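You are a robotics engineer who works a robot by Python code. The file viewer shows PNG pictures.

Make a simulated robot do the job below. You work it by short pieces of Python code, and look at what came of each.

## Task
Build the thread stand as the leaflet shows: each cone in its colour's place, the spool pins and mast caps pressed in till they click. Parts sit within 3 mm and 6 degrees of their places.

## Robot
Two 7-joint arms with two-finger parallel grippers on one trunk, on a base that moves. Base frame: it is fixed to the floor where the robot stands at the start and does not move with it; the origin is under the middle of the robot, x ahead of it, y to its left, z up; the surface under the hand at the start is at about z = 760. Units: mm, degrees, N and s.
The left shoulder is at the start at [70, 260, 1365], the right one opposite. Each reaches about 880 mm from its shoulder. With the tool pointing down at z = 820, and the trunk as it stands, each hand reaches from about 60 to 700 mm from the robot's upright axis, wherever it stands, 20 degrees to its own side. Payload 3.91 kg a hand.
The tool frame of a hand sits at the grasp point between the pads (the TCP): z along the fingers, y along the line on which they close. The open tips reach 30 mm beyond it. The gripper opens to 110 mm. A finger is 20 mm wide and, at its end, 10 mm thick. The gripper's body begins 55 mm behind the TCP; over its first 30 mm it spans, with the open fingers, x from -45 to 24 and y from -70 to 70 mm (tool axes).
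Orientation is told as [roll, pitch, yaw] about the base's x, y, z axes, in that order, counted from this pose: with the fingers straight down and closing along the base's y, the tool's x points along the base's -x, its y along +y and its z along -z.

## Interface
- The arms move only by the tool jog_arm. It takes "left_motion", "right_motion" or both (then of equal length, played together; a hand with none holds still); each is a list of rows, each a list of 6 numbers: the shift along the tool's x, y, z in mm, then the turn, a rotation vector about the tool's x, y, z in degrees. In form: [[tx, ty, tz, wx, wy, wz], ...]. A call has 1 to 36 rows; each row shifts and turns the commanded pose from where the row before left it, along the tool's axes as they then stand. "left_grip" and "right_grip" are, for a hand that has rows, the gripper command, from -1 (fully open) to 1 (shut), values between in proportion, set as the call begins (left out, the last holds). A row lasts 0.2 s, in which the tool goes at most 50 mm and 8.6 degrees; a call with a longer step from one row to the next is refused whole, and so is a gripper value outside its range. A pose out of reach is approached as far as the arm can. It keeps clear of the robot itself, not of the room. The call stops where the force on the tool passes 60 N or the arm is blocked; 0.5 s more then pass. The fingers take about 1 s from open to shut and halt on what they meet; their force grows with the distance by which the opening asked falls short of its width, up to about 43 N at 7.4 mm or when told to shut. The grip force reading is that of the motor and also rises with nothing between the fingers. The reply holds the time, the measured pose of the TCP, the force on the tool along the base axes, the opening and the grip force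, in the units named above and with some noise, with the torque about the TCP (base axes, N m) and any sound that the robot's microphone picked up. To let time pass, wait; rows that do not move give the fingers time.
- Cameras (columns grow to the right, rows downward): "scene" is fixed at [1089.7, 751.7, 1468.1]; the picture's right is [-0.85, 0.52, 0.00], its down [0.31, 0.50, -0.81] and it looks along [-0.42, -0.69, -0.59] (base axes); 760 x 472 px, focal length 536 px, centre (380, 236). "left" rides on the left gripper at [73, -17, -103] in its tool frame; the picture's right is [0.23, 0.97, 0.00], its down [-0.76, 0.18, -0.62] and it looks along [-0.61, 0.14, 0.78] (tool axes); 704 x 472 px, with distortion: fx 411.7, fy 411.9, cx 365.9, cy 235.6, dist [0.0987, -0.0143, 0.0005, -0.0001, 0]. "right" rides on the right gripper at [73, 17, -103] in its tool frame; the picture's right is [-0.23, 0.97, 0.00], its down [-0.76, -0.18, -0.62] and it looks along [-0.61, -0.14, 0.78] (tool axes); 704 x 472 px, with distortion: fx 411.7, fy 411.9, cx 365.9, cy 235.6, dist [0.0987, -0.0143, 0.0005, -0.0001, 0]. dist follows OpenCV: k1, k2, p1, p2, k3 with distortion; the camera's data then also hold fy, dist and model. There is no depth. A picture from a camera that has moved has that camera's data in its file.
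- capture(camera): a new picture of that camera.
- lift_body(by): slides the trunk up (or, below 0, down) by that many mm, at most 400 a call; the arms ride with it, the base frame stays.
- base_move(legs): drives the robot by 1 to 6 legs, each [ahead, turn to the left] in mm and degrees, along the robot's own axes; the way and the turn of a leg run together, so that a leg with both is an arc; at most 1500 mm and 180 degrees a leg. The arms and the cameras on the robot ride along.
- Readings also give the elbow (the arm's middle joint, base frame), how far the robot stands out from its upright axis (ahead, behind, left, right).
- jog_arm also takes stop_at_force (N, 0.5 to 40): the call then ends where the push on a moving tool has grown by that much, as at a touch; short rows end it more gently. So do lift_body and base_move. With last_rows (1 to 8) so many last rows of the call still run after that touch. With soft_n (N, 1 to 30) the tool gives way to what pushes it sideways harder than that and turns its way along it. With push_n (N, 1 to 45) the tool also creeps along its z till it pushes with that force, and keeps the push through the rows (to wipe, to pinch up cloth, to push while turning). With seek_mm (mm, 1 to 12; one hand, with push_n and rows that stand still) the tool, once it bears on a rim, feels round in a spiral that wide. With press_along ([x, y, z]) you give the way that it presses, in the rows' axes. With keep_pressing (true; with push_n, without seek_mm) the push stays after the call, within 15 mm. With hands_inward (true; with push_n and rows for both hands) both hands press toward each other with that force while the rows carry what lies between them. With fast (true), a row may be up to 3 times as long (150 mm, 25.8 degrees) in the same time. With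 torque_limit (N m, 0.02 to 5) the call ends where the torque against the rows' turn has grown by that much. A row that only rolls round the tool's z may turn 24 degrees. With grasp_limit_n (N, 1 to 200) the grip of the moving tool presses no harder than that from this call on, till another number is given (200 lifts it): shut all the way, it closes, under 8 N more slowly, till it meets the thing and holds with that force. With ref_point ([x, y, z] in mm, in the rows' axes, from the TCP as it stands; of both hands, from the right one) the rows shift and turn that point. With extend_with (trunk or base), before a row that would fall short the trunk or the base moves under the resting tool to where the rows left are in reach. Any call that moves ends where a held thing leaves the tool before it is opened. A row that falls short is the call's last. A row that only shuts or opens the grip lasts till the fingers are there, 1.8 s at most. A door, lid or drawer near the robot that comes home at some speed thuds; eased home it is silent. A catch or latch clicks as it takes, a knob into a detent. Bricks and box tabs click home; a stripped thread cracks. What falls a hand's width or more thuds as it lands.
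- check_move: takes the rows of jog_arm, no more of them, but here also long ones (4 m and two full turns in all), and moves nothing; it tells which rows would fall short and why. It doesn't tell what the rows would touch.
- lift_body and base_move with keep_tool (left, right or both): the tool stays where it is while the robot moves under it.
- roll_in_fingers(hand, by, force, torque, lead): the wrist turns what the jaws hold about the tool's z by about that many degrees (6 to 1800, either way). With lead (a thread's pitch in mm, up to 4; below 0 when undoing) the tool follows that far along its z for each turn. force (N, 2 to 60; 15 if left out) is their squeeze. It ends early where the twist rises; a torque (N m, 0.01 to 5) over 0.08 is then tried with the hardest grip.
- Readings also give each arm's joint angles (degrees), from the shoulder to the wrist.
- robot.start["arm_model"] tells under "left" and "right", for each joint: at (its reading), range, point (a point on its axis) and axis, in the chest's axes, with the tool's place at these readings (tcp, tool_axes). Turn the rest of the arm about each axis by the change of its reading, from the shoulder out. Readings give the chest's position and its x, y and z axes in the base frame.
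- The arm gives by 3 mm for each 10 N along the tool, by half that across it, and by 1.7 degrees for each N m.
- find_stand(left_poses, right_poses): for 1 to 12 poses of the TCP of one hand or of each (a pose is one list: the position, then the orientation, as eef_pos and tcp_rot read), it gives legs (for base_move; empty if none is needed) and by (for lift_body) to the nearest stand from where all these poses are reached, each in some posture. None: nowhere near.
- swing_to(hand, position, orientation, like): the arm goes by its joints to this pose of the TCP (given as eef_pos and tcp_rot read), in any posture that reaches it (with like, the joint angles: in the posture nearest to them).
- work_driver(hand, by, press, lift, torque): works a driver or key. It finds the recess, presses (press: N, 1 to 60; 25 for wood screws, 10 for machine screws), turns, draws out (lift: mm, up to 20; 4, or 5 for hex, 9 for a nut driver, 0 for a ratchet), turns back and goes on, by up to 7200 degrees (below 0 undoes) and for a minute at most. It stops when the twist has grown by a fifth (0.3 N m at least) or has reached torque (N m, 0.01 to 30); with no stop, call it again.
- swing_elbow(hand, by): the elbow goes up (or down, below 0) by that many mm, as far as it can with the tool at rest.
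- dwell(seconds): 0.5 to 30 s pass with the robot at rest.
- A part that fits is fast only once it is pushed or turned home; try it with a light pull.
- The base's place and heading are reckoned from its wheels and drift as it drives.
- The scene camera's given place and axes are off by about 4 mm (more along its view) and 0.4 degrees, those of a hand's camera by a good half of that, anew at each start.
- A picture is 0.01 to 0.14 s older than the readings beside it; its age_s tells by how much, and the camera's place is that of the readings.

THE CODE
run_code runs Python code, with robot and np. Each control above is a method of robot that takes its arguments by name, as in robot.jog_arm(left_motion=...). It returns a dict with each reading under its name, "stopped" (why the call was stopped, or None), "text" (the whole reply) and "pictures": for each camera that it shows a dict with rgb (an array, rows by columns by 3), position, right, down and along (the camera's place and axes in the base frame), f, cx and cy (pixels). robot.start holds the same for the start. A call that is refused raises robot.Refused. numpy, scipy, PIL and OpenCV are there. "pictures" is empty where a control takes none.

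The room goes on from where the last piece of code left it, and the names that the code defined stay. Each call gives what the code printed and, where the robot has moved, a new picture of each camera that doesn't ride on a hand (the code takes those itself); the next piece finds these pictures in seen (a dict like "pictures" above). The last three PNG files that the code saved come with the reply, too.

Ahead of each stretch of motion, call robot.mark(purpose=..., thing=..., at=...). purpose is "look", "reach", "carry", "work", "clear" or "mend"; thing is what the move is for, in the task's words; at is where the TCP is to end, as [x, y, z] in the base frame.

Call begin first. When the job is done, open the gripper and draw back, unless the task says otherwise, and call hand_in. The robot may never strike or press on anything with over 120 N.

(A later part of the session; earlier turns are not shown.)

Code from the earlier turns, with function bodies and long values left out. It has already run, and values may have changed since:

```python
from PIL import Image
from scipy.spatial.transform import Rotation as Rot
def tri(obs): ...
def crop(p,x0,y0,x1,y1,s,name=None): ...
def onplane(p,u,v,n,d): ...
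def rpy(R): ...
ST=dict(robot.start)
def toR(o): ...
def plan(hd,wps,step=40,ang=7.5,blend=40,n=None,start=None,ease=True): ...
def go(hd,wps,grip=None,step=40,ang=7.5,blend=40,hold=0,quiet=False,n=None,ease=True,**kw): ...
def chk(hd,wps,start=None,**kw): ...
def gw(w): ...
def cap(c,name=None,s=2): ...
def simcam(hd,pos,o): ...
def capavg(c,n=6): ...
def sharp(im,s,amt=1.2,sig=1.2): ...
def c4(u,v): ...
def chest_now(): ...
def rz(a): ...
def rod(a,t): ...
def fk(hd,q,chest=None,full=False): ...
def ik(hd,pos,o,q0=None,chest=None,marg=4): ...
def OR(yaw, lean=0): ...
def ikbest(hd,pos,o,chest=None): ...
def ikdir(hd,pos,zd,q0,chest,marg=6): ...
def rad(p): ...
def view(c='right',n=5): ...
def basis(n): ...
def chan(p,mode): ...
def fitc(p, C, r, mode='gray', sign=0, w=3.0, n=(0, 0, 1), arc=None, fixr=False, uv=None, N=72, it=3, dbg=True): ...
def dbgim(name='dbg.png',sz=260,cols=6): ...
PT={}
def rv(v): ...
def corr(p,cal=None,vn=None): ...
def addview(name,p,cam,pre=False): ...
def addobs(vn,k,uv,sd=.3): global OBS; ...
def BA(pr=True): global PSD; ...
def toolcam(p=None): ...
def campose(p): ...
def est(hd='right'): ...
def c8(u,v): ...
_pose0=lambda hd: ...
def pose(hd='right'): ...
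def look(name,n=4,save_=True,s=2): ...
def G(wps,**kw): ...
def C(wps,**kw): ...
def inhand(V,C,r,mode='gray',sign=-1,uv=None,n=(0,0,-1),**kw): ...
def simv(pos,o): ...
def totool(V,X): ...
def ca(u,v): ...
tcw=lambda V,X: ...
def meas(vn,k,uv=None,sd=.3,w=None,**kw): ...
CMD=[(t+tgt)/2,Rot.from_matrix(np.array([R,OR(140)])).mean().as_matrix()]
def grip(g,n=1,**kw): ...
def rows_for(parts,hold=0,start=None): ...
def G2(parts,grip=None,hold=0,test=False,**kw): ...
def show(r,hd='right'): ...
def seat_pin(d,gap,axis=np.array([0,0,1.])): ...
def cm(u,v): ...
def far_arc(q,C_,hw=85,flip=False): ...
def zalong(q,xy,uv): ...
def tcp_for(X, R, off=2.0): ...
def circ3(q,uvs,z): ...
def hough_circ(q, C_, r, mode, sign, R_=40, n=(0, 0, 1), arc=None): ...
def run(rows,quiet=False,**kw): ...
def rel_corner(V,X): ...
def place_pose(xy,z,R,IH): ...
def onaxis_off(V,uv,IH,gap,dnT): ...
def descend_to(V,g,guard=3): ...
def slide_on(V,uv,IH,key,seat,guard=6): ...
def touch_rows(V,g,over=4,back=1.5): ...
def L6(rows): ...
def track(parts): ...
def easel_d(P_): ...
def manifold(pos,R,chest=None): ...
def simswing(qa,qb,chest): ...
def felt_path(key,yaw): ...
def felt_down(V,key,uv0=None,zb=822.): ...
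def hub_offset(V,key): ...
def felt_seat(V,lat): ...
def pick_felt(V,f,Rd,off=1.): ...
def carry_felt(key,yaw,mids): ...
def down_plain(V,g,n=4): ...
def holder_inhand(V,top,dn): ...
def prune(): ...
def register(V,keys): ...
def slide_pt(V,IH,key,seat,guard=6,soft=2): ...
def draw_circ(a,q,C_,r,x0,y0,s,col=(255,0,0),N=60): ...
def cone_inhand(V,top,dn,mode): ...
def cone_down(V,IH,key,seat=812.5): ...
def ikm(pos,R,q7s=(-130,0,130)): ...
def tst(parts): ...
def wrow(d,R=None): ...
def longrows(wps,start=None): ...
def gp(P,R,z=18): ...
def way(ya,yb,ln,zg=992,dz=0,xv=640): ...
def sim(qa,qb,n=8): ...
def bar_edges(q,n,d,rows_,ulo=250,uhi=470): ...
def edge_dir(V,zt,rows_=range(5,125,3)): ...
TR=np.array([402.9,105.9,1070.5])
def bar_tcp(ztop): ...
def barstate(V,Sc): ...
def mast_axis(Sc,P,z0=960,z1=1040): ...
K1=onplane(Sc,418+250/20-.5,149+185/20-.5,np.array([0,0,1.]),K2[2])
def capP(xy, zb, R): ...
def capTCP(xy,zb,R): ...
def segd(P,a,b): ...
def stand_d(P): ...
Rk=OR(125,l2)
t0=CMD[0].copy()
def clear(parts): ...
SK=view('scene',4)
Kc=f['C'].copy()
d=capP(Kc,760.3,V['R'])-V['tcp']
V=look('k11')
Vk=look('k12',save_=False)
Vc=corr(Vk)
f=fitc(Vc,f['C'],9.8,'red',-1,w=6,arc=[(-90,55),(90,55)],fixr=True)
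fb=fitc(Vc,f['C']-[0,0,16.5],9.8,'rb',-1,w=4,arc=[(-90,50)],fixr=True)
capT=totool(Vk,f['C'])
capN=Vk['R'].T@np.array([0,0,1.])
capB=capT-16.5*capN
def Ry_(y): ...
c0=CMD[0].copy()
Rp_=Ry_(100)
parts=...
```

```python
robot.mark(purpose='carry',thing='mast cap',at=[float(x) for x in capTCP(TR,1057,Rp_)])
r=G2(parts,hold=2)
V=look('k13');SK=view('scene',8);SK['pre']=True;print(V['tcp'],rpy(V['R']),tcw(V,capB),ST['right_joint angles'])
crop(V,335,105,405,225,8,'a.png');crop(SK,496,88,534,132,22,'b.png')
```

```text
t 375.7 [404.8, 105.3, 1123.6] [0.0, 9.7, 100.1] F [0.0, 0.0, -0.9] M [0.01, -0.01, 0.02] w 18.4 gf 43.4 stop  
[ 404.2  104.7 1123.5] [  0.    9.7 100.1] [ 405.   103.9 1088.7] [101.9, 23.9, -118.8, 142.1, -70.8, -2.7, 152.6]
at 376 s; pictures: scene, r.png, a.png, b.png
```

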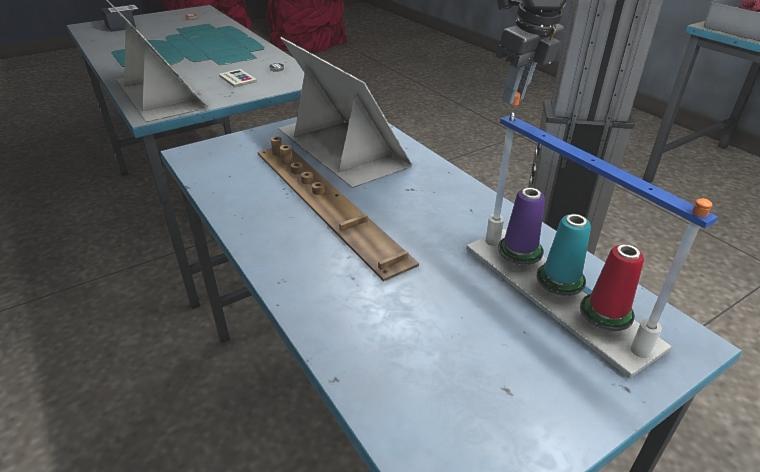

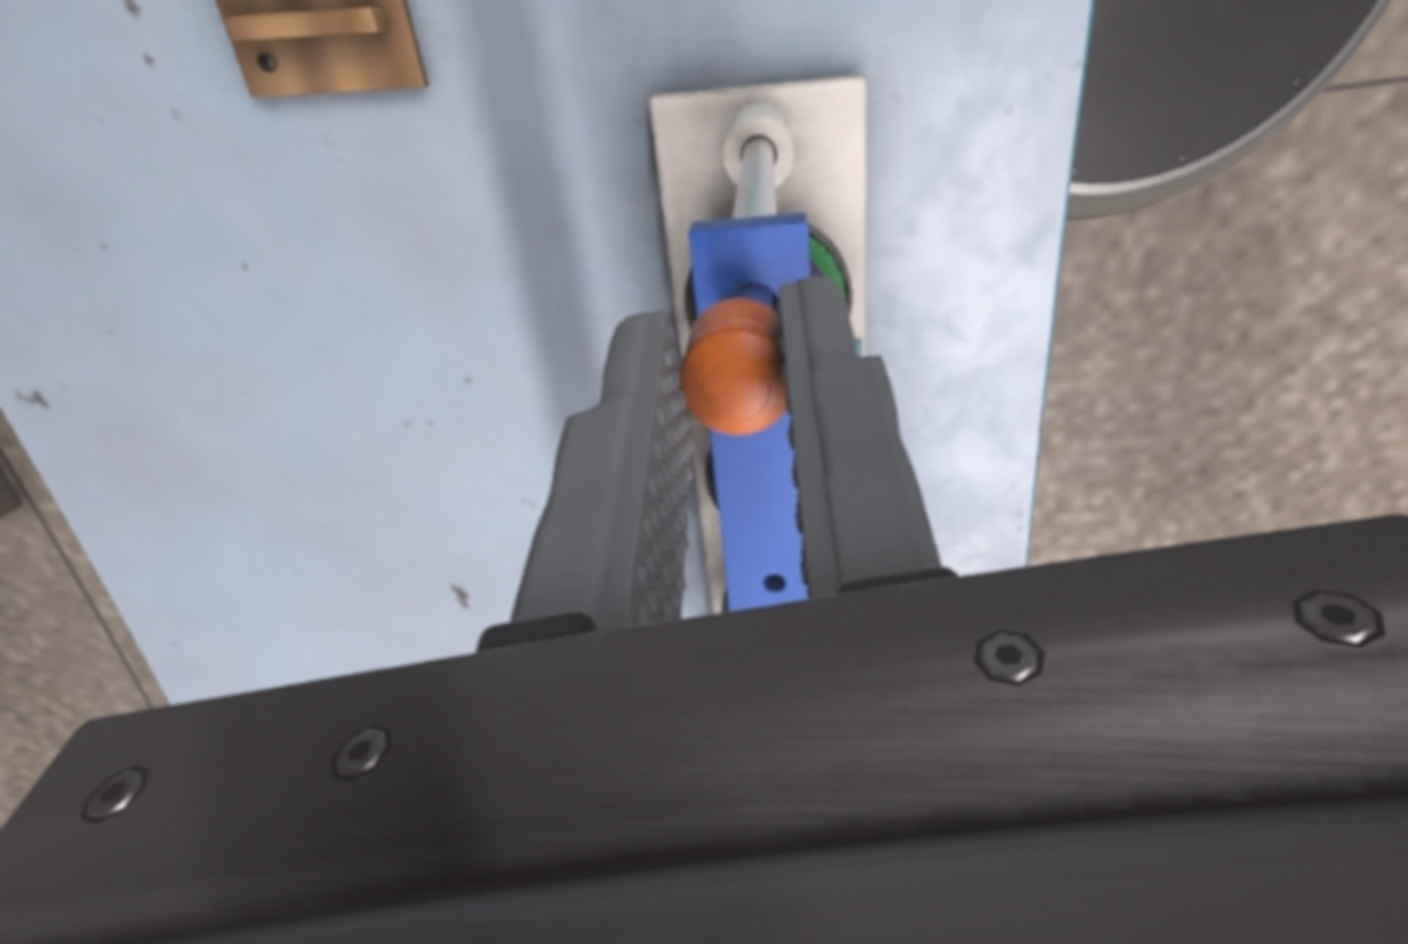

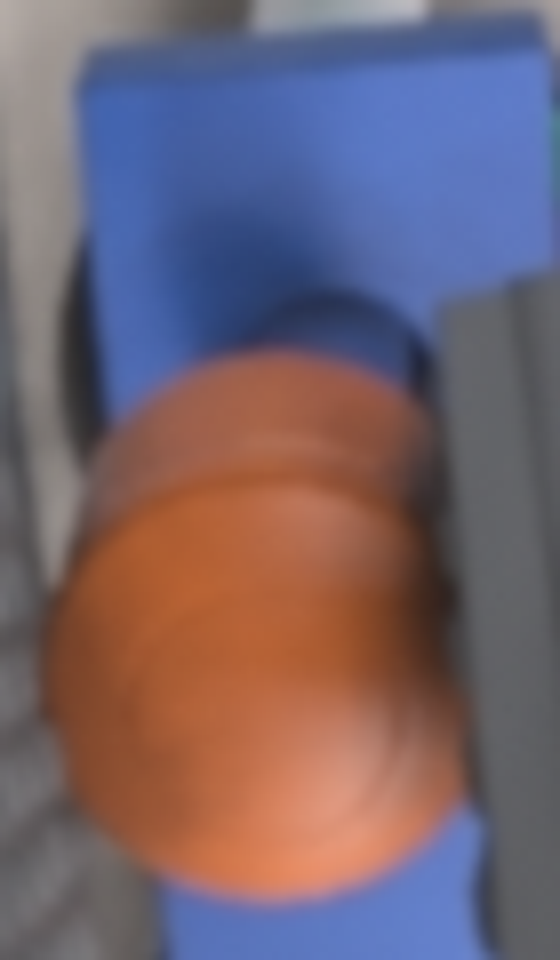

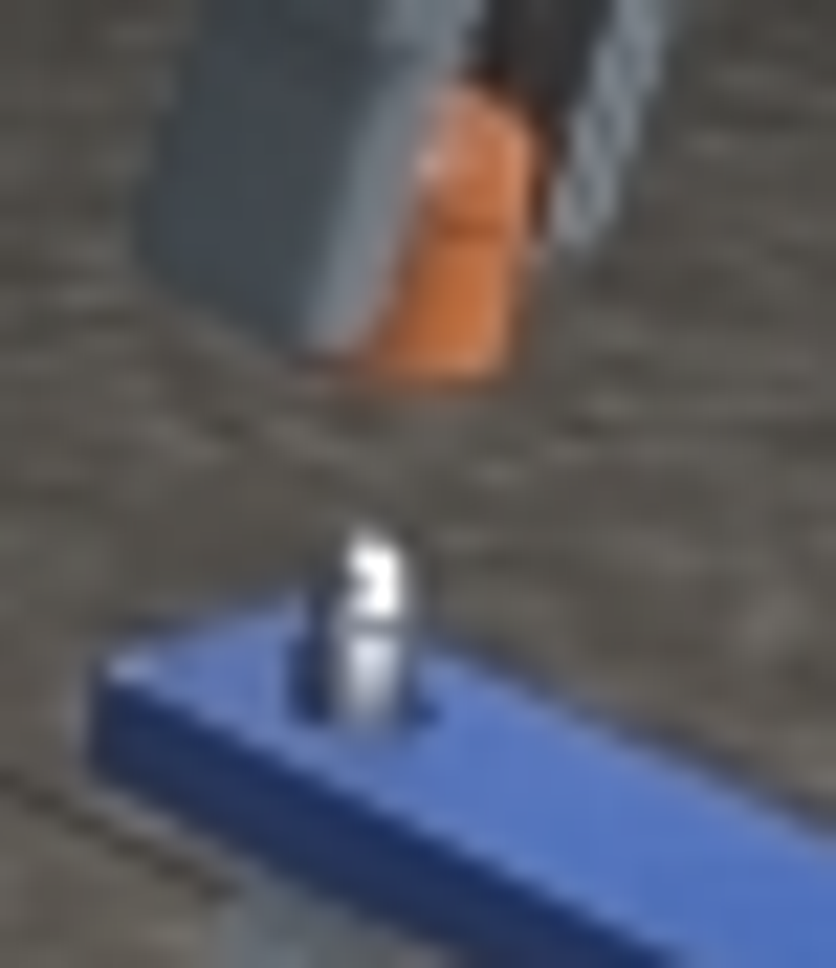

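```python
Vc=corr(V);Sc=corr(SK)
def rstate(V,z=1056.5,uvs=None):
    Vc=corr(V)
    sh=fitc(Vc,(400,183,z),3,'blue',1,w=6,uv=uvs);hb=fitc(Vc,(402.5,106,z),5.3,'blue',1,w=4,arc=[(-75,45)],fixr=True)
    return sh,hb
sh,hb=rstate(V,uvs=(387,291));print(sh,hb,np.linalg.norm(sh['C']-hb['C']))
c1=onplane(Vc,335+85/8-.5,105+92/8-.5,np.array([0,0,1.]),1056.5);c2=onplane(Vc,335+547/8-.5,105+47/8-.5,np.array([0,0,1.]),1056.5);print(c1,c2,np.linalg.norm(c1-c2),(c1+c2)/2)
cb=fitc(Vc,tcw(V,capB),9.8,'rb',-1,w=3,arc=[(-90,50)],fixr=True);ct=fitc(Vc,tcw(V,capT),9.8,'rb',-1,w=3,arc=[(90,60)],fixr=True);print(cb,ct)
cs=fitc(Sc,tcw(V,capB)+[0,0,2],9.8,'rb',-1,w=2.5,arc=[(60,70)],fixr=True);print(cs)
print('cap',tri([(Vc,*cb['uv']),(Sc,*cs['uv'])]))
print('hole',tri([(Vc,*hb['uv']),(Sc,496+362/22-.5,88+705/22-.5)]))
print('socket',fitc(Vc,PT['mR'],16,'gray',0,w=3,arc=[(0,45),(180,45)],fixr=True))
```

```text
{'C': array([ 399.8,  183.5, 1056.5]), 'r': 2.85, 'uv': array([386.8, 291.2]), 'res': 0.01, 'n': 72} {'C': array([ 402.6,  105.6, 1056.5]), 'r': 5.3, 'uv': array([376.6, 152.3]), 'res': 0.05, 'n': 18} 77.98165225572755
[ 415.7   89.1 1056.5] [ 390.7   87.8 1056.5] 25.00623610531238 [ 403.2   88.4 1056.5]
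{'C': array([ 404.8,  103.7, 1088.7]), 'r': 9.8, 'uv': array([369.5, 173.7]), 'res': 0.04, 'n': 20} {'C': array([ 404.9,  104.2, 1105.2]), 'r': 9.8, 'uv': array([368. , 191.8]), 'res': 0.0, 'n': 26}
{'C': array([ 407.2,  105.5, 1090.7]), 'r': 9.8, 'uv': array([512.5, 102.8]), 'res': 0.37, 'n': 22}
cap (array([ 404.9,  103.4, 1089.4]), [0.1, 0.1])
hole (array([ 402.4,  105.6, 1057.3]), [0.3, 0.3])
socket {'C': array([403.8, 106. , 836.9]), 'r': 16.0, 'uv': array([378.8,  77.2]), 'res': 0.09, 'n': 38}
at 376 s; pictures: none, as the robot has not moved
```

```python
Rt=V['R'];V0=V;CBt=totool(V,np.array([404.9,103.5,1089.2]));hoff=hb['C']-sh['C']+[.3,0,0]
r=run([wrow((-1.3,1.3,-4),Rt),wrow((-.7,.7,-5),Rt),wrow((0,0,-4),Rt),[0],[0]])
V=look('k14');Vc=corr(V);SK=view('scene',6);SK['pre']=True;Sc=corr(SK)
print(V['tcp']-V0['tcp'])
sh2=fitc(Vc,sh['C'],2.85,'blue',1,w=7);print(sh2)
if sh2: print('off',sh2['C']+hoff-tcw(V,CBt))
print('cap scene',fitc(Sc,tcw(V,capB)+[0,0,2],9.8,'rb',-1,w=2.5,arc=[(60,70)],fixr=True))
crop(SK,496,88,534,132,22,'b.png')
```

```text
t 376.8 [402.6, 107.4, 1109.1] [0.0, 9.7, 100.1] F [-0.2, -0.4, -0.1] M [0.03, -0.03, 0.0] w 18.4 gf 43.2 stop  
[ -1.6   2.  -13.8]
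{'C': array([ 399.6,  184.4, 1056.5]), 'r': 3.44, 'uv': array([384.1, 305.5]), 'res': 0.06, 'n': 27}
off [ -0.6   0.9 -18.9]
cap scene {'C': array([ 406.1,  107.3, 1076.9]), 'r': 9.8, 'uv': array([512.5, 110.3]), 'res': 0.05, 'n': 22}
at 377 s; pictures: scene, r.png, b.png
```

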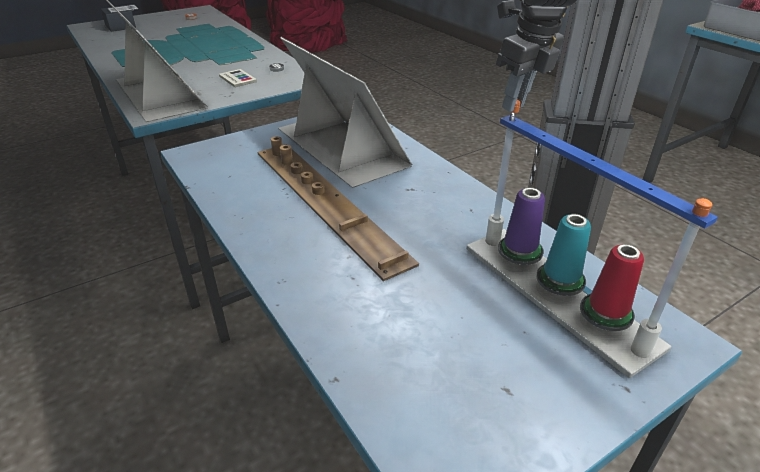

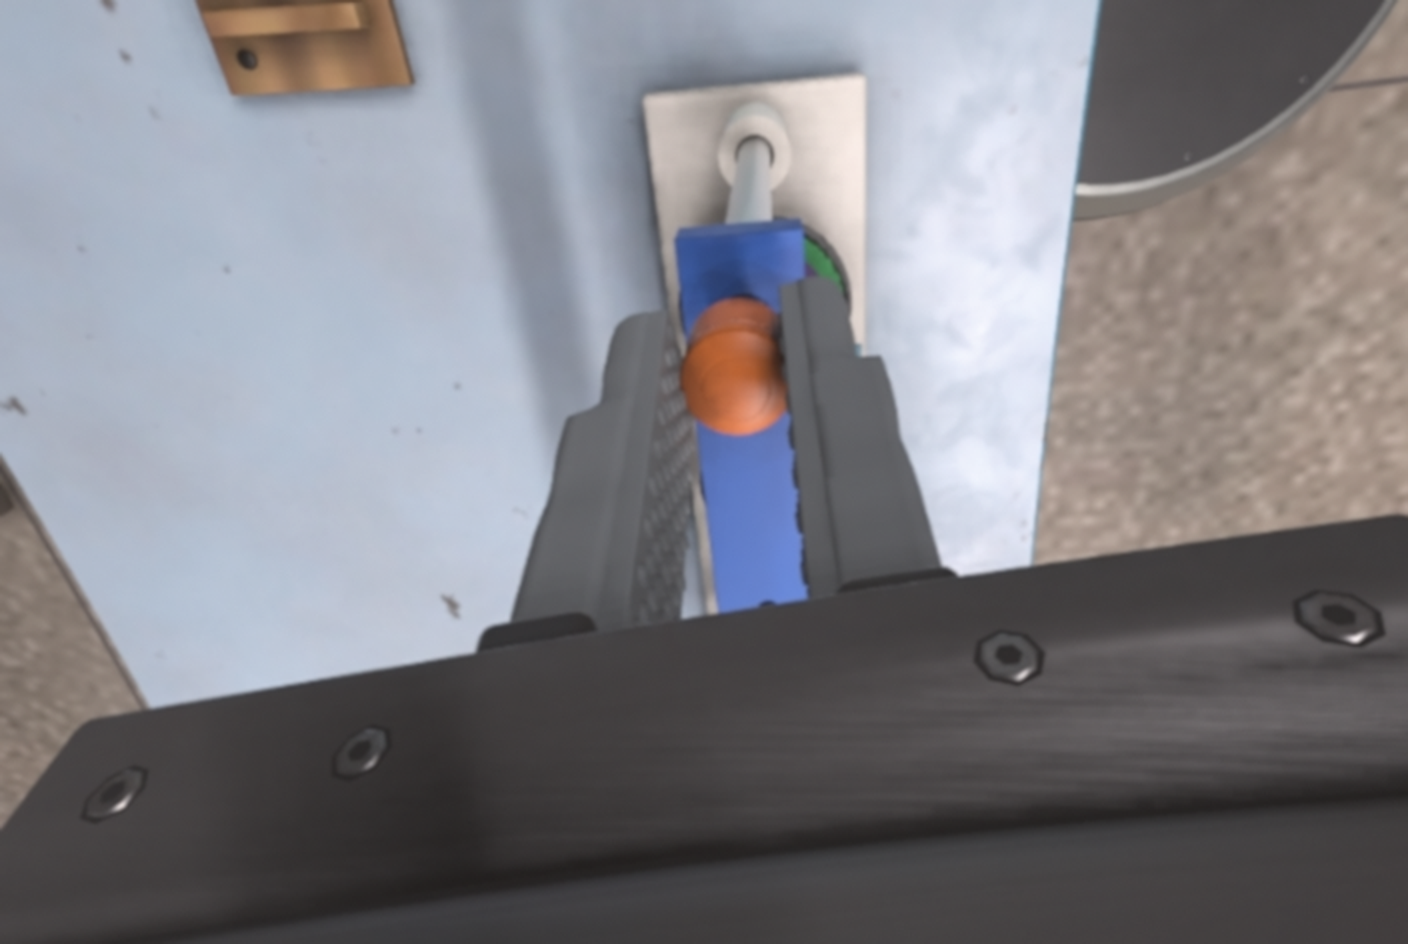

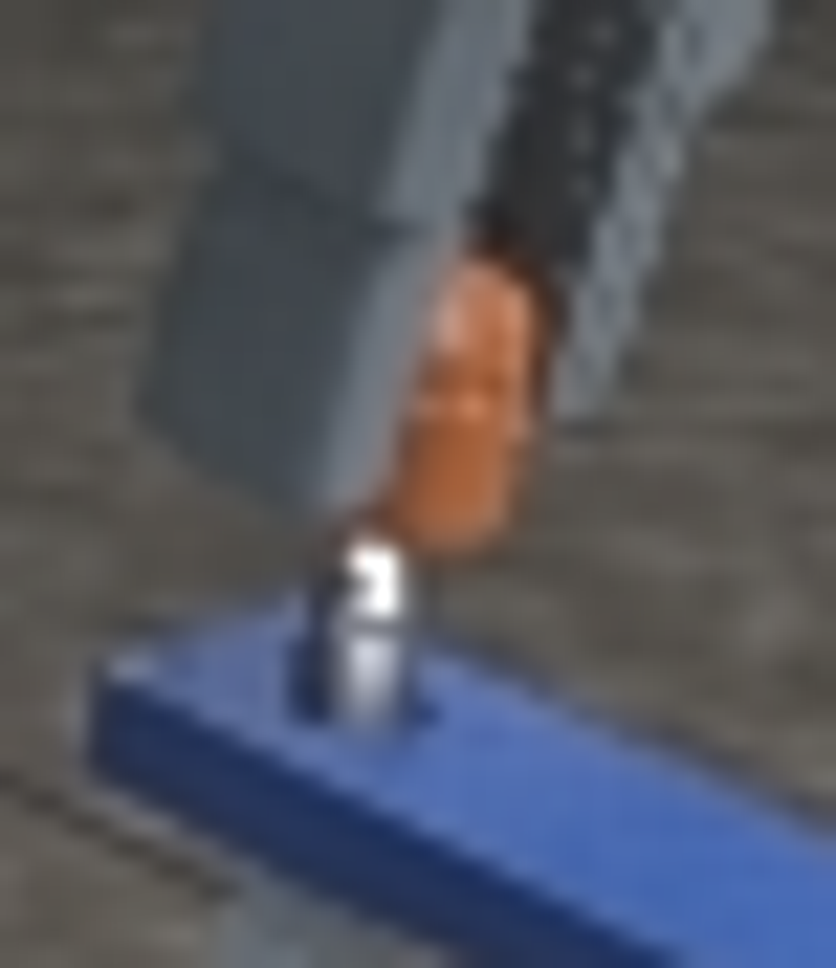

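```python
robot.mark(purpose='work',thing='mast cap',at=[402.5,107,1091])
Rt=V['R'];Vh=V
r=run([wrow((-.4,.2,-2),Rt)]+[wrow((0,0,-2),Rt)]*11,stop_at_force=7)
h1=[l for l in r['text'].split('\n') if 'heard' in l]
t,_=pose();print(h1,'down',Vh['tcp']-t)
if Vh['tcp'][2]-t[2]>11:
    dn=[float(x) for x in CMD[1].T@np.array([0,0,-1.])]
    r=run([[0]]*4,push_n=22,press_along=dn);print([l for l in r['text'].split('\n') if 'heard' in l])
V7=look('k15');SK7=view('scene',6);SK7['pre']=True
print('down',Vh['tcp']-V7['tcp'],inhand(V7,capB,9.8,'rb',-1,w=4,n=capN,arc=[(-90,50)],fixr=True))
crop(SK7,496,92,534,136,22,'b.png')
```

```text
t 379.4 [402.2, 109.0, 1091.5] [-0.1, 9.8, 100.1] F [0.2, -0.7, -0.2] M [-0.08, -0.12, 0.01] w 18.4 gf 42.7 stop stopped in row 11 (right hand): the force on the tool changed by as much as was asked; the commanded ['heard: snap']
['heard: snap'] down [ 1.6 -1.7 17.8]
t 380.4 [400.5, 108.2, 1092.3] [-0.3, 10.0, 100.1] F [2.8, -0.5, 21.6] M [-0.12, -0.17, -0.04] w 18.4 gf 42.9 stop  
[]
down [ 1.9 -1.4 17.3] {'C': array([-4.7, -0.6, 34.5]), 'r': 9.8, 'uv': array([369.1, 173.6]), 'res': 0.04, 'n': 20}
at 380 s; pictures: scene, r.png, b.png
```

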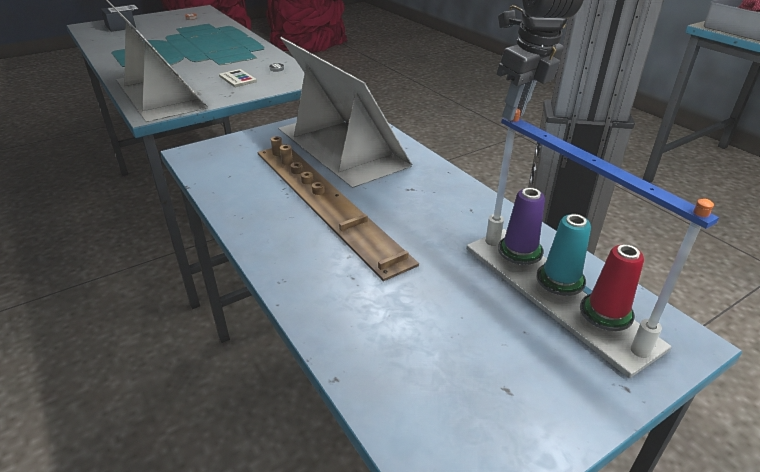

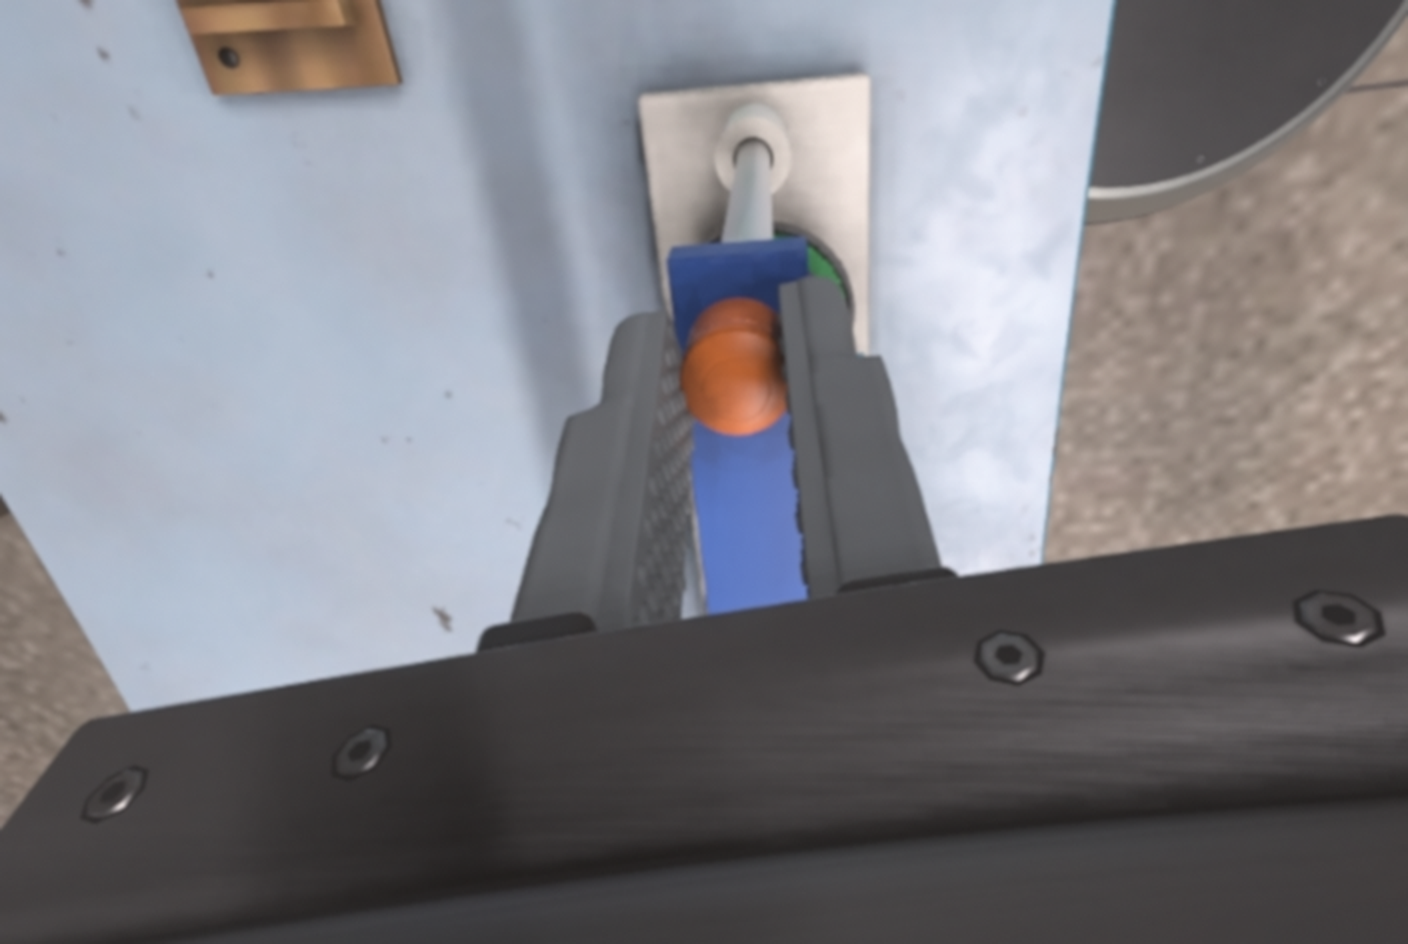

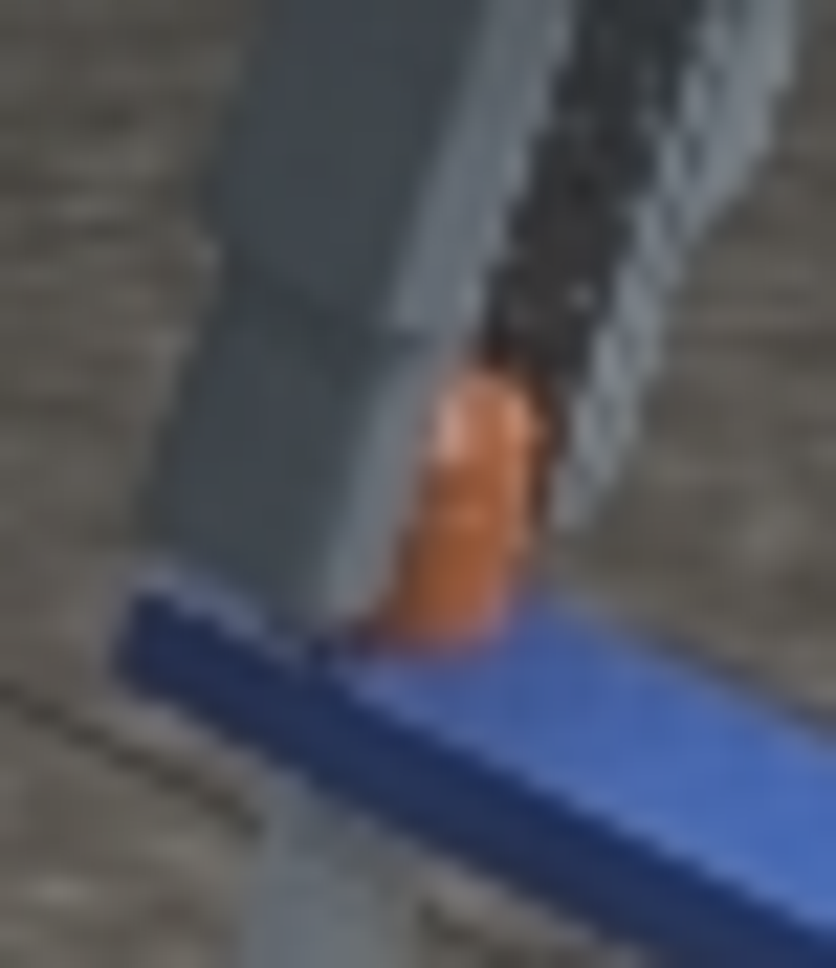

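```python
def frame_state(V,S):
    Sc=corr(S)
    if V is not None:
        so=fitc(corr(V),PT['mR'],16,'gray',0,w=3,arc=[(0,45),(180,45)],fixr=True)
        ct=fitc(corr(V),tcw(V,capT)*[1,1,0]+[0,0,1074.],9.8,'rb',-1,w=6,arc=[(90,60)],fixr=True)
        print('R socket',so['C'],'cap',ct['C'],'diff',(ct['C']-so['C'])[:2])
    for nm,P in (('L',PT['mL']),('R',PT['mR'])):
        print(nm,'lateral offset low/high',mast_axis(Sc,P,850,880),mast_axis(Sc,P,1000,1030))
    for nm,y in (('hole L',392.),('mid',287.),('hole R',182.)):
        P=np.array([395.45+(287-y)*.0367,y,1057.8]);f=fitc(Sc,P,2.9,'blue',1,w=3,fixr=True);print(nm,None if f is None else (f['C']-P).round(1),None if f is None else f['uv'])
frame_state(V7,SK7);print('before');frame_state(None,SK)
```

```text
R socket [403.9 105.5 836.9] cap [ 401.5  107.6 1074. ] diff [-2.4  2.1]
L lateral offset low/high (np.float64(0.35), np.float64(13.3)) (np.float64(1.2), np.float64(14.0))
R lateral offset low/high (np.float64(0.6), np.float64(13.0)) (np.float64(1.6), np.float64(13.6))
hole L [-0.6  2.4  0. ] [651.4 188.7]
mid [-0.4  2.6  0. ] [593.5 159.9]
hole R [-1.4  2.5  0. ] [544.8 135.2]
before
L lateral offset low/high (np.float64(-0.05), np.float64(13.7)) (np.float64(-0.2), np.float64(13.8))
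R lateral offset low/high (np.float64(-0.0), np.float64(13.0)) (np.float64(-0.2), np.float64(14.0))
hole L [0.6 1.3 0. ] [650.2 188.6]
mid [0.7 1.5 0. ] [592.5 159.8]
hole R [0.8 1.3 0. ] [543.4 135.2]
at 380 s; pictures: none, as the robot has not moved
```

```python
r=run([wrow((.6,-.6,4))]*3+[[0]]*3)
V8=look('k16');SK8=view('scene',6);SK8['pre']=True
print('up',V8['tcp']-V7['tcp'],ST.get('right_mean force'));frame_state(V8,SK8)
W=Image.new('RGB',(1520,880));W.paste(crop(SK7,496,92,534,136,20),(0,0));W.paste(crop(SK8,496,92,534,136,20),(760,0));W.save('b.png')
```

```text
t 381.7 [403.4, 106.9, 1097.6] [0.1, 9.7, 100.1] F [0.9, 1.0, -2.4] M [0.09, 0.03, 0.01] w 18.4 gf 43.1 stop  
up [ 2.9 -2.1  5.7] [0.16, 0.3, -1.96]
R socket [403.7 105.1 836.9] cap [ 404.5  108.4 1074. ] diff [0.8 3.3]
L lateral offset low/high (np.float64(-0.25), np.float64(13.5)) (np.float64(-0.2), np.float64(13.8))
R lateral offset low/high (np.float64(-0.0), np.float64(12.6)) (np.float64(-0.45), np.float64(13.7))
hole L [-1.3  0.3  0. ] [650.5 187.9]
mid [ 2.7 -1.6  0. ] [590.1 159.3]
hole R [-6.  -4.3  0. ] [543.9 133.1]
at 382 s; pictures: scene, r.png, b.png
```

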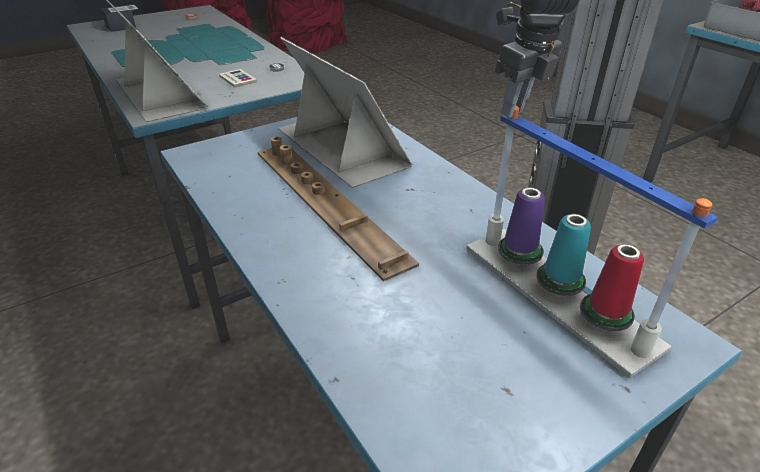

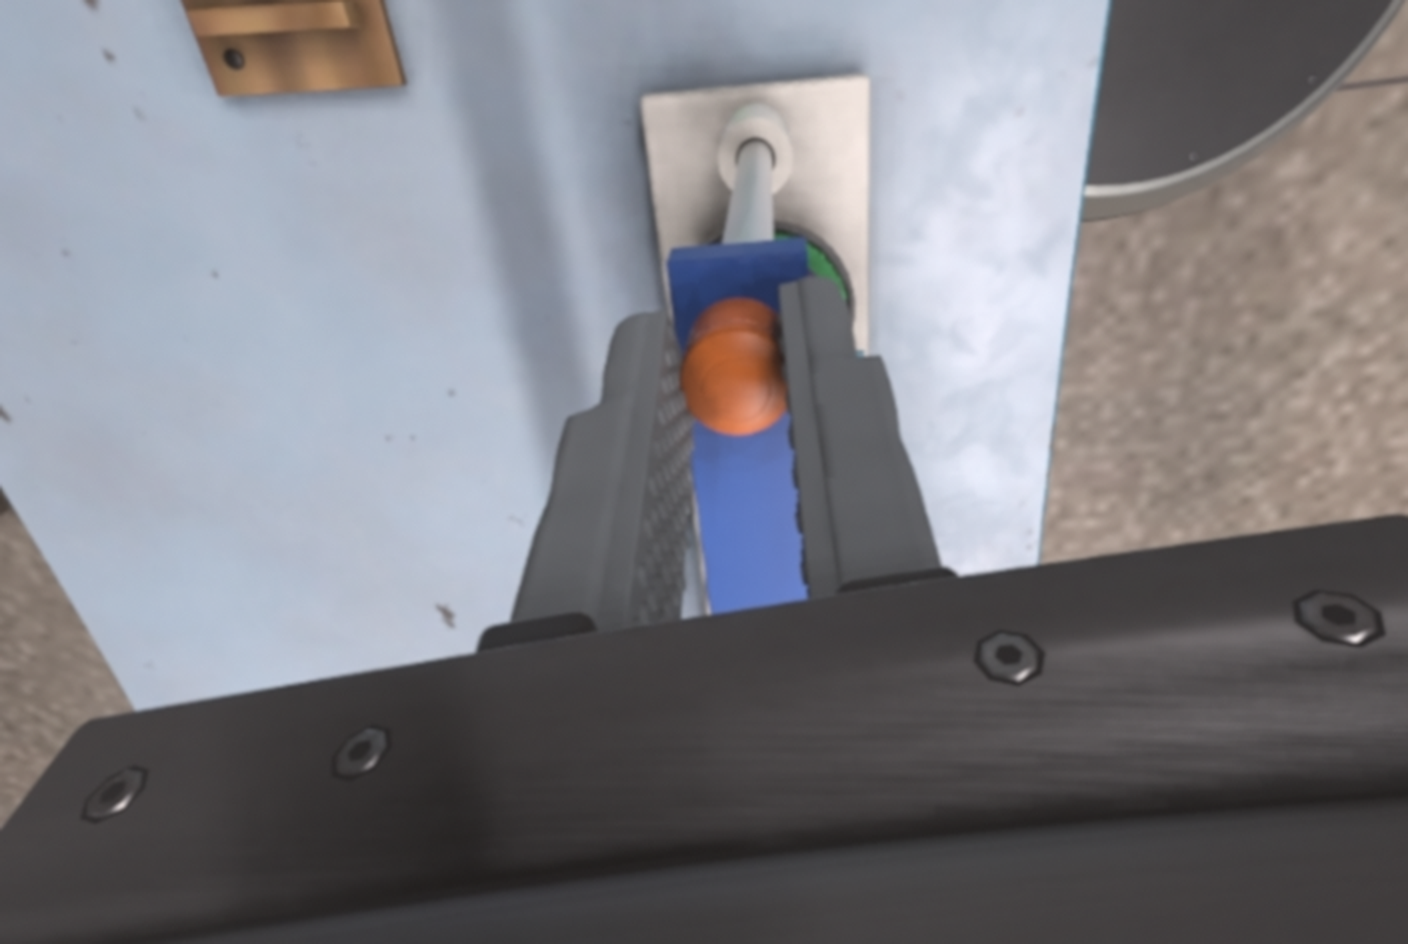

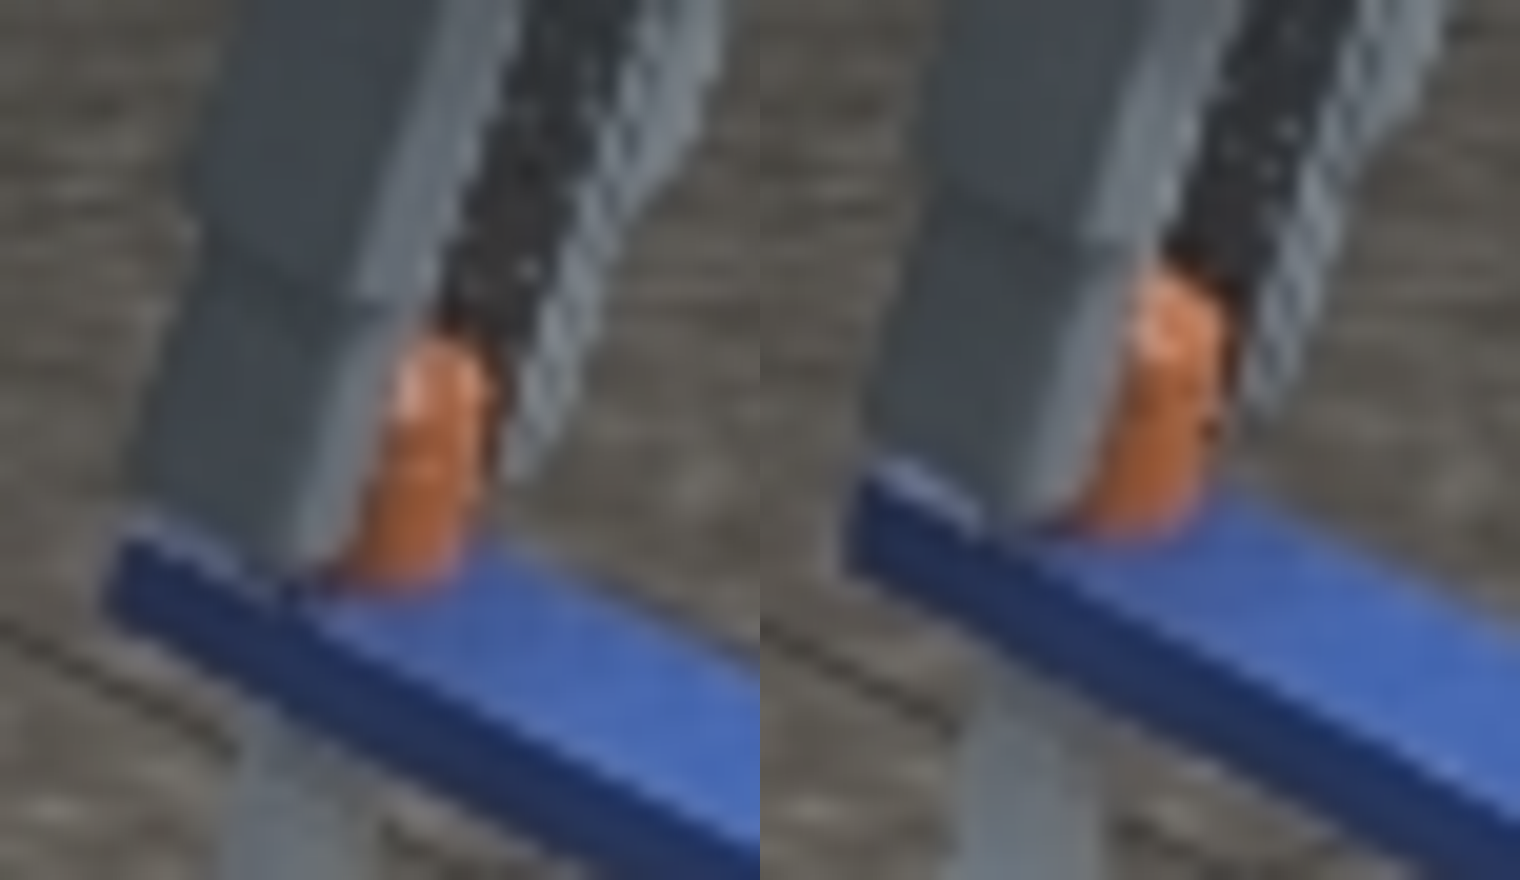

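```python
r=run([wrow((0,-.15,-1.5))]*6+[[0]],stop_at_force=4)
V9=look('k17',save_=False);SK9=view('scene',8);SK9['pre']=True
print('vs pressed',V9['tcp']-V7['tcp']);frame_state(V9,SK9)
```

```text
t 383.4 [403.3, 106.5, 1092.0] [0.2, 9.7, 100.1] F [0.5, 0.0, 1.0] M [0.1, 0.01, -0.02] w 18.4 gf 42.4 stop stopped in row 6 (right hand): the force on the tool changed by as much as was asked; the commanded  
vs pressed [ 2.2 -2.2  0.2]
R socket [402.5 105.  836.9] cap [ 403.5  105.5 1074. ] diff [1.  0.5]
L lateral offset low/high (np.float64(-0.15), np.float64(13.5)) (np.float64(-0.05), np.float64(13.9))
R lateral offset low/high (np.float64(0.1), np.float64(12.8)) (np.float64(-0.85), np.float64(13.7))
hole L [0.7 1.1 0. ] [650.1 188.5]
mid [1.4 1.4 0. ] [592.1 159.8]
hole R [1. 1. 0.] [543.1 135.2]
at 383 s; pictures: scene
```

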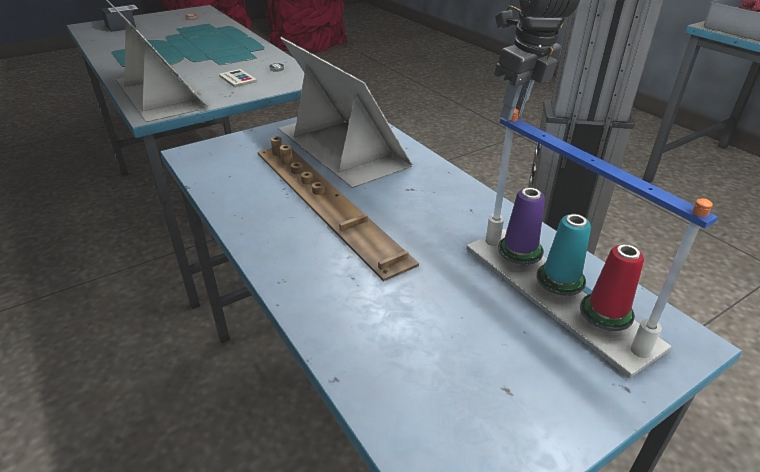

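```python
robot.mark(purpose='clear',thing='mast cap',at=[560,120,1135])
r=grip(gw(50))
V10=look('k18',save_=False);S10=view('scene',6);S10['pre']=True;frame_state(V10,S10)
c0=CMD[0].copy()
parts=[([(c0+[0,0,33],None),((470,112,1130),None),((560,122,1130),None)],dict(step=30,blend=[10,20]))]
print(tst(parts))
r=G2(parts,grip=-1,hold=3)
V11=look('k19');S11=view('scene',10);S11['pre']=True;frame_state(None,S11)
crop(S11,455,90,735,385,4,'b.png');print(ST['right_width'],ST['left_width'])
```

```text
t 384.2 [404.6, 106.3, 1091.9] [0.2, 9.7, 100.1] F [-0.4, 0.0, -0.3] M [0.01, 0.01, -0.01] w 50.7 gf 0.0 stop  
R socket [403.4 105.6 836.9] cap [ 403.7  105.9 1074. ] diff [0.4 0.2]
L lateral offset low/high (np.float64(-0.05), np.float64(13.5)) (np.float64(0.05), np.float64(13.9))
R lateral offset low/high (np.float64(0.1), np.float64(12.4)) (np.float64(-0.45), np.float64(13.9))
hole L [0.6 1.1 0. ] [650.  188.5]
mid [0.5 1.3 0. ] [592.5 159.7]
hole R [0.7 1.  0. ] [543.2 135.2]
(8, 'every row is in reach')
t 386.5 [559.7, 120.1, 1130.9] [0.1, 9.7, 100.1] F [-0.1, -0.7, 0.4] M [0.0, 0.01, 0.01] w 109.9 gf 0.1 stop  
L lateral offset low/high (np.float64(-0.1), np.float64(13.4)) (np.float64(0.1), np.float64(14.0))
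R lateral offset low/high (np.float64(-0.0), np.float64(12.6)) (np.float64(-0.3), np.float64(14.0))
hole L [0.6 1.1 0. ] [650.  188.5]
mid [0.4 1.2 0. ] [592.5 159.7]
hole R [0.8 0.9 0. ] [543.2 135.2]
109.9 110.2
at 387 s; pictures: scene, r.png, b.png
```

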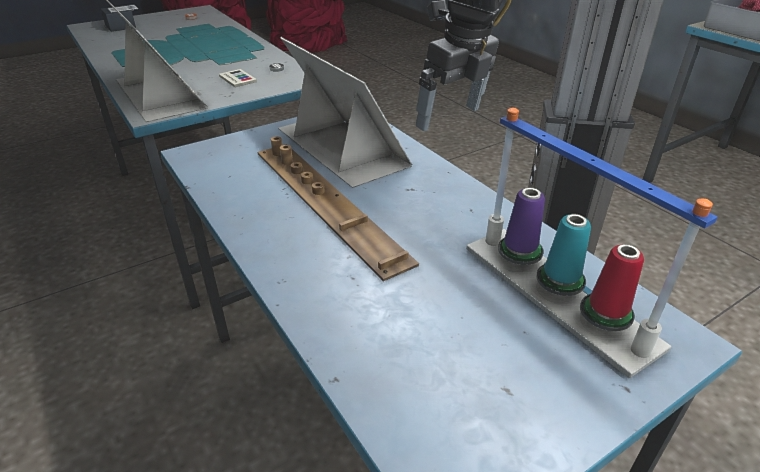

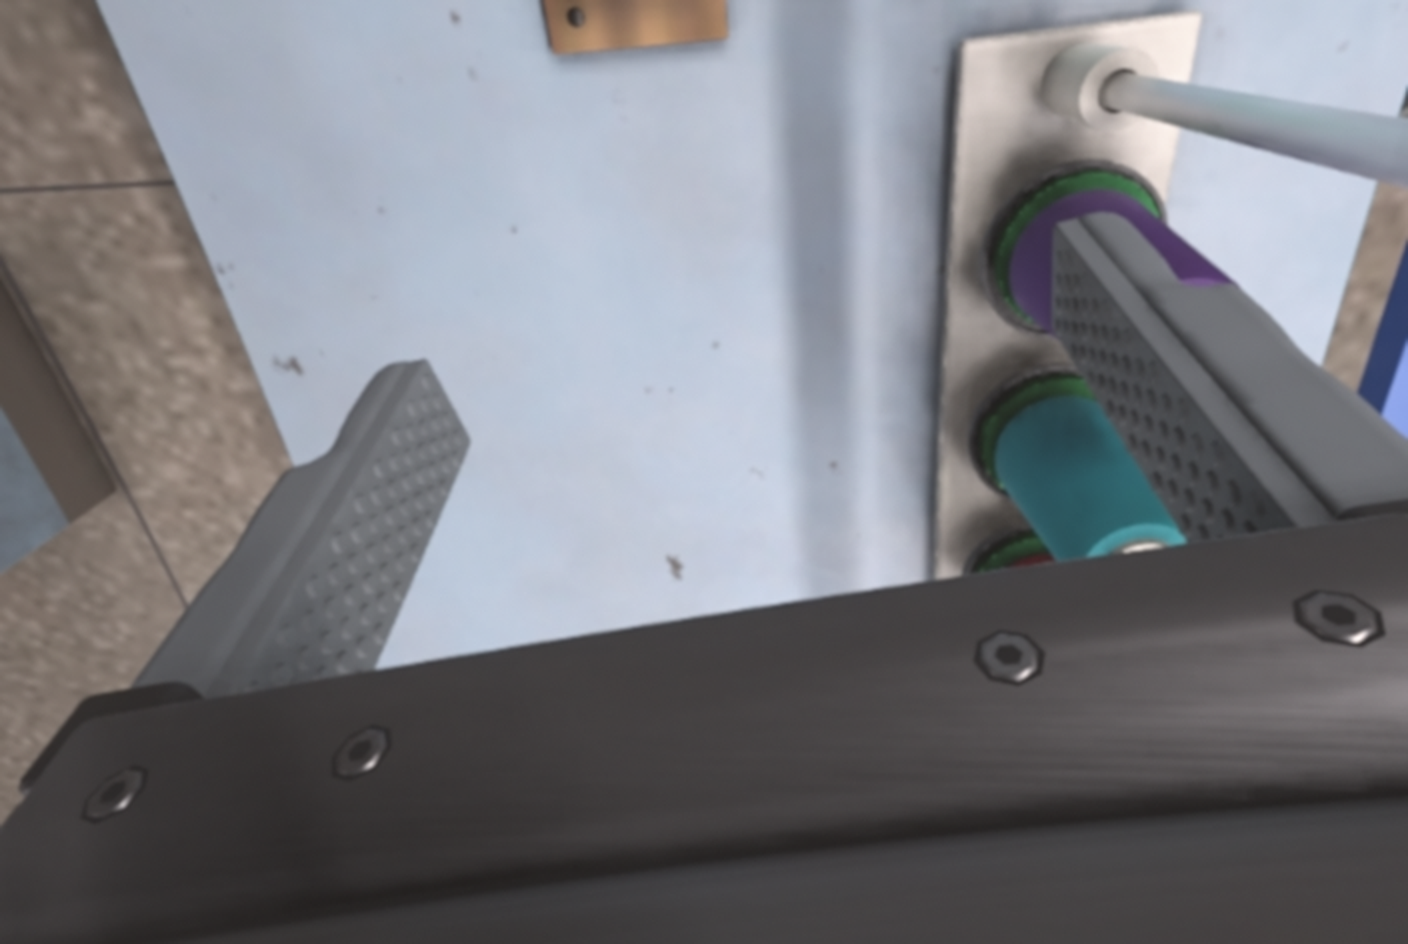

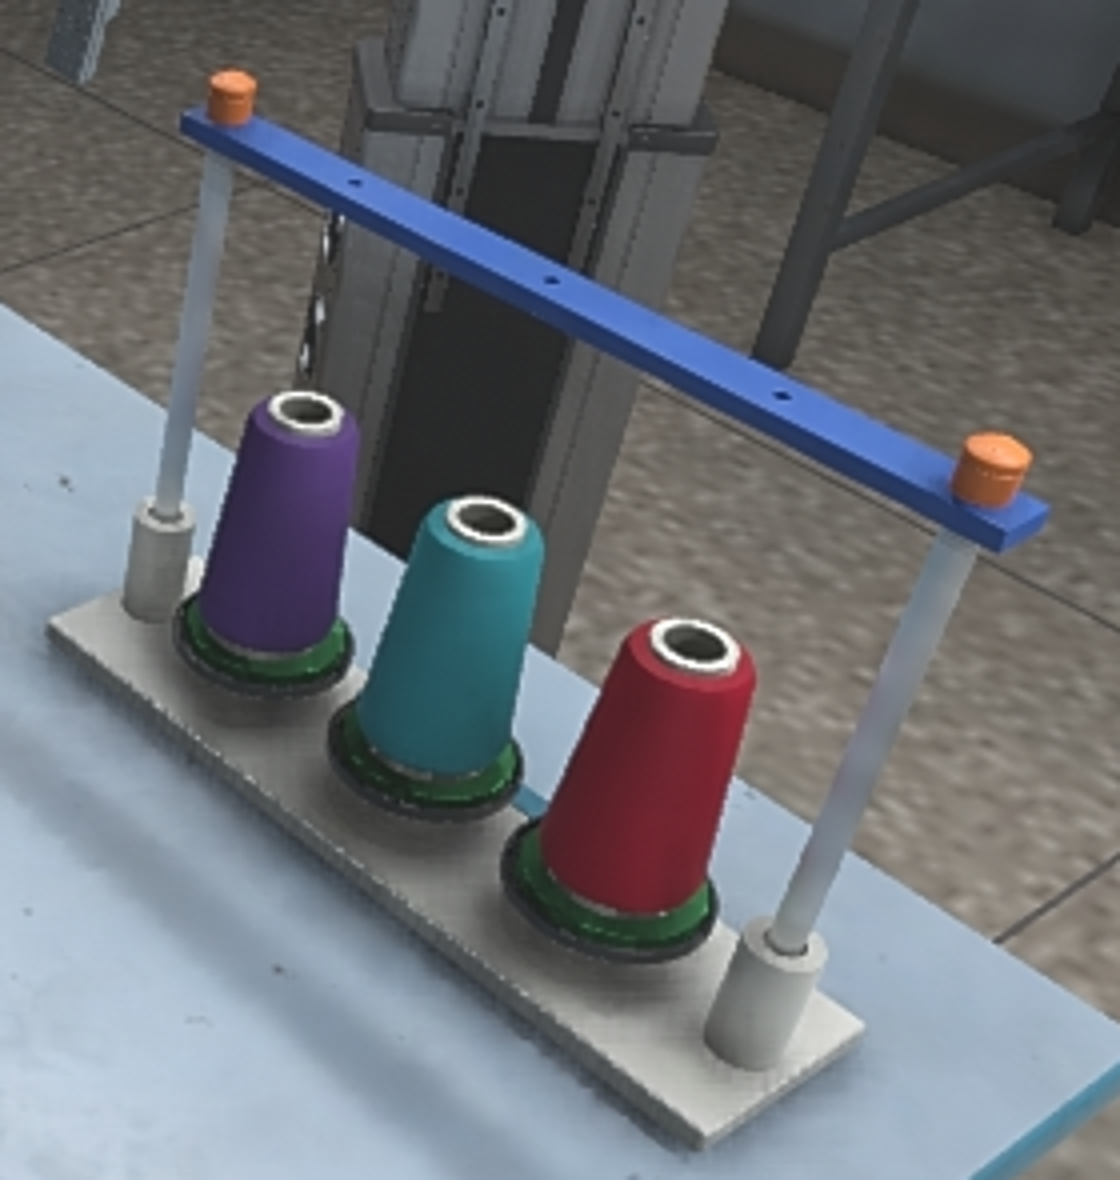

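```python
Sc=corr(S11)
for nm,k in (('red','sL'),('teal','sM'),('purple','sR')):
    P=np.array([PT[k][0],PT[k][1],941.]);f=fitc(Sc,P,10.5,'gray',1,w=3);print(nm,(f['C']-P).round(1),f['r'])
for k in ('mL','mR'):
    P=np.array([PT[k][0],PT[k][1],1074.5]);f=fitc(Sc,P,9.8,'red',-1,w=3,fixr=True);print('cap',k,(f['C']-P).round(1))
    f=fitc(Sc,PT[k],16,'gray',-1,w=2,fixr=True,arc=[(90,100)]);print('socket',k,(f['C']-PT[k]).round(1))
a=robot.start['pictures']['scene']['rgb'];b=S11['rgb']
W=Image.new('RGB',(1520,472));W.paste(Image.fromarray(np.asarray(a).astype('uint8')),(0,0));W.paste(Image.fromarray(b),(760,0));W.save('a.png')
```

```text
red [-0.1  0.3  0. ] 11.92
teal [0.8 1.  0. ] 11.81
purple [ 1.1 -0.1  0. ] 11.75
cap mL [-2.  -0.3  0. ]
socket mL [-0.5 -0.1  0. ]
cap mR [-1.4 -1.6  0. ]
socket mR [-0.   0.7  0. ]
at 387 s; pictures: a.png
```

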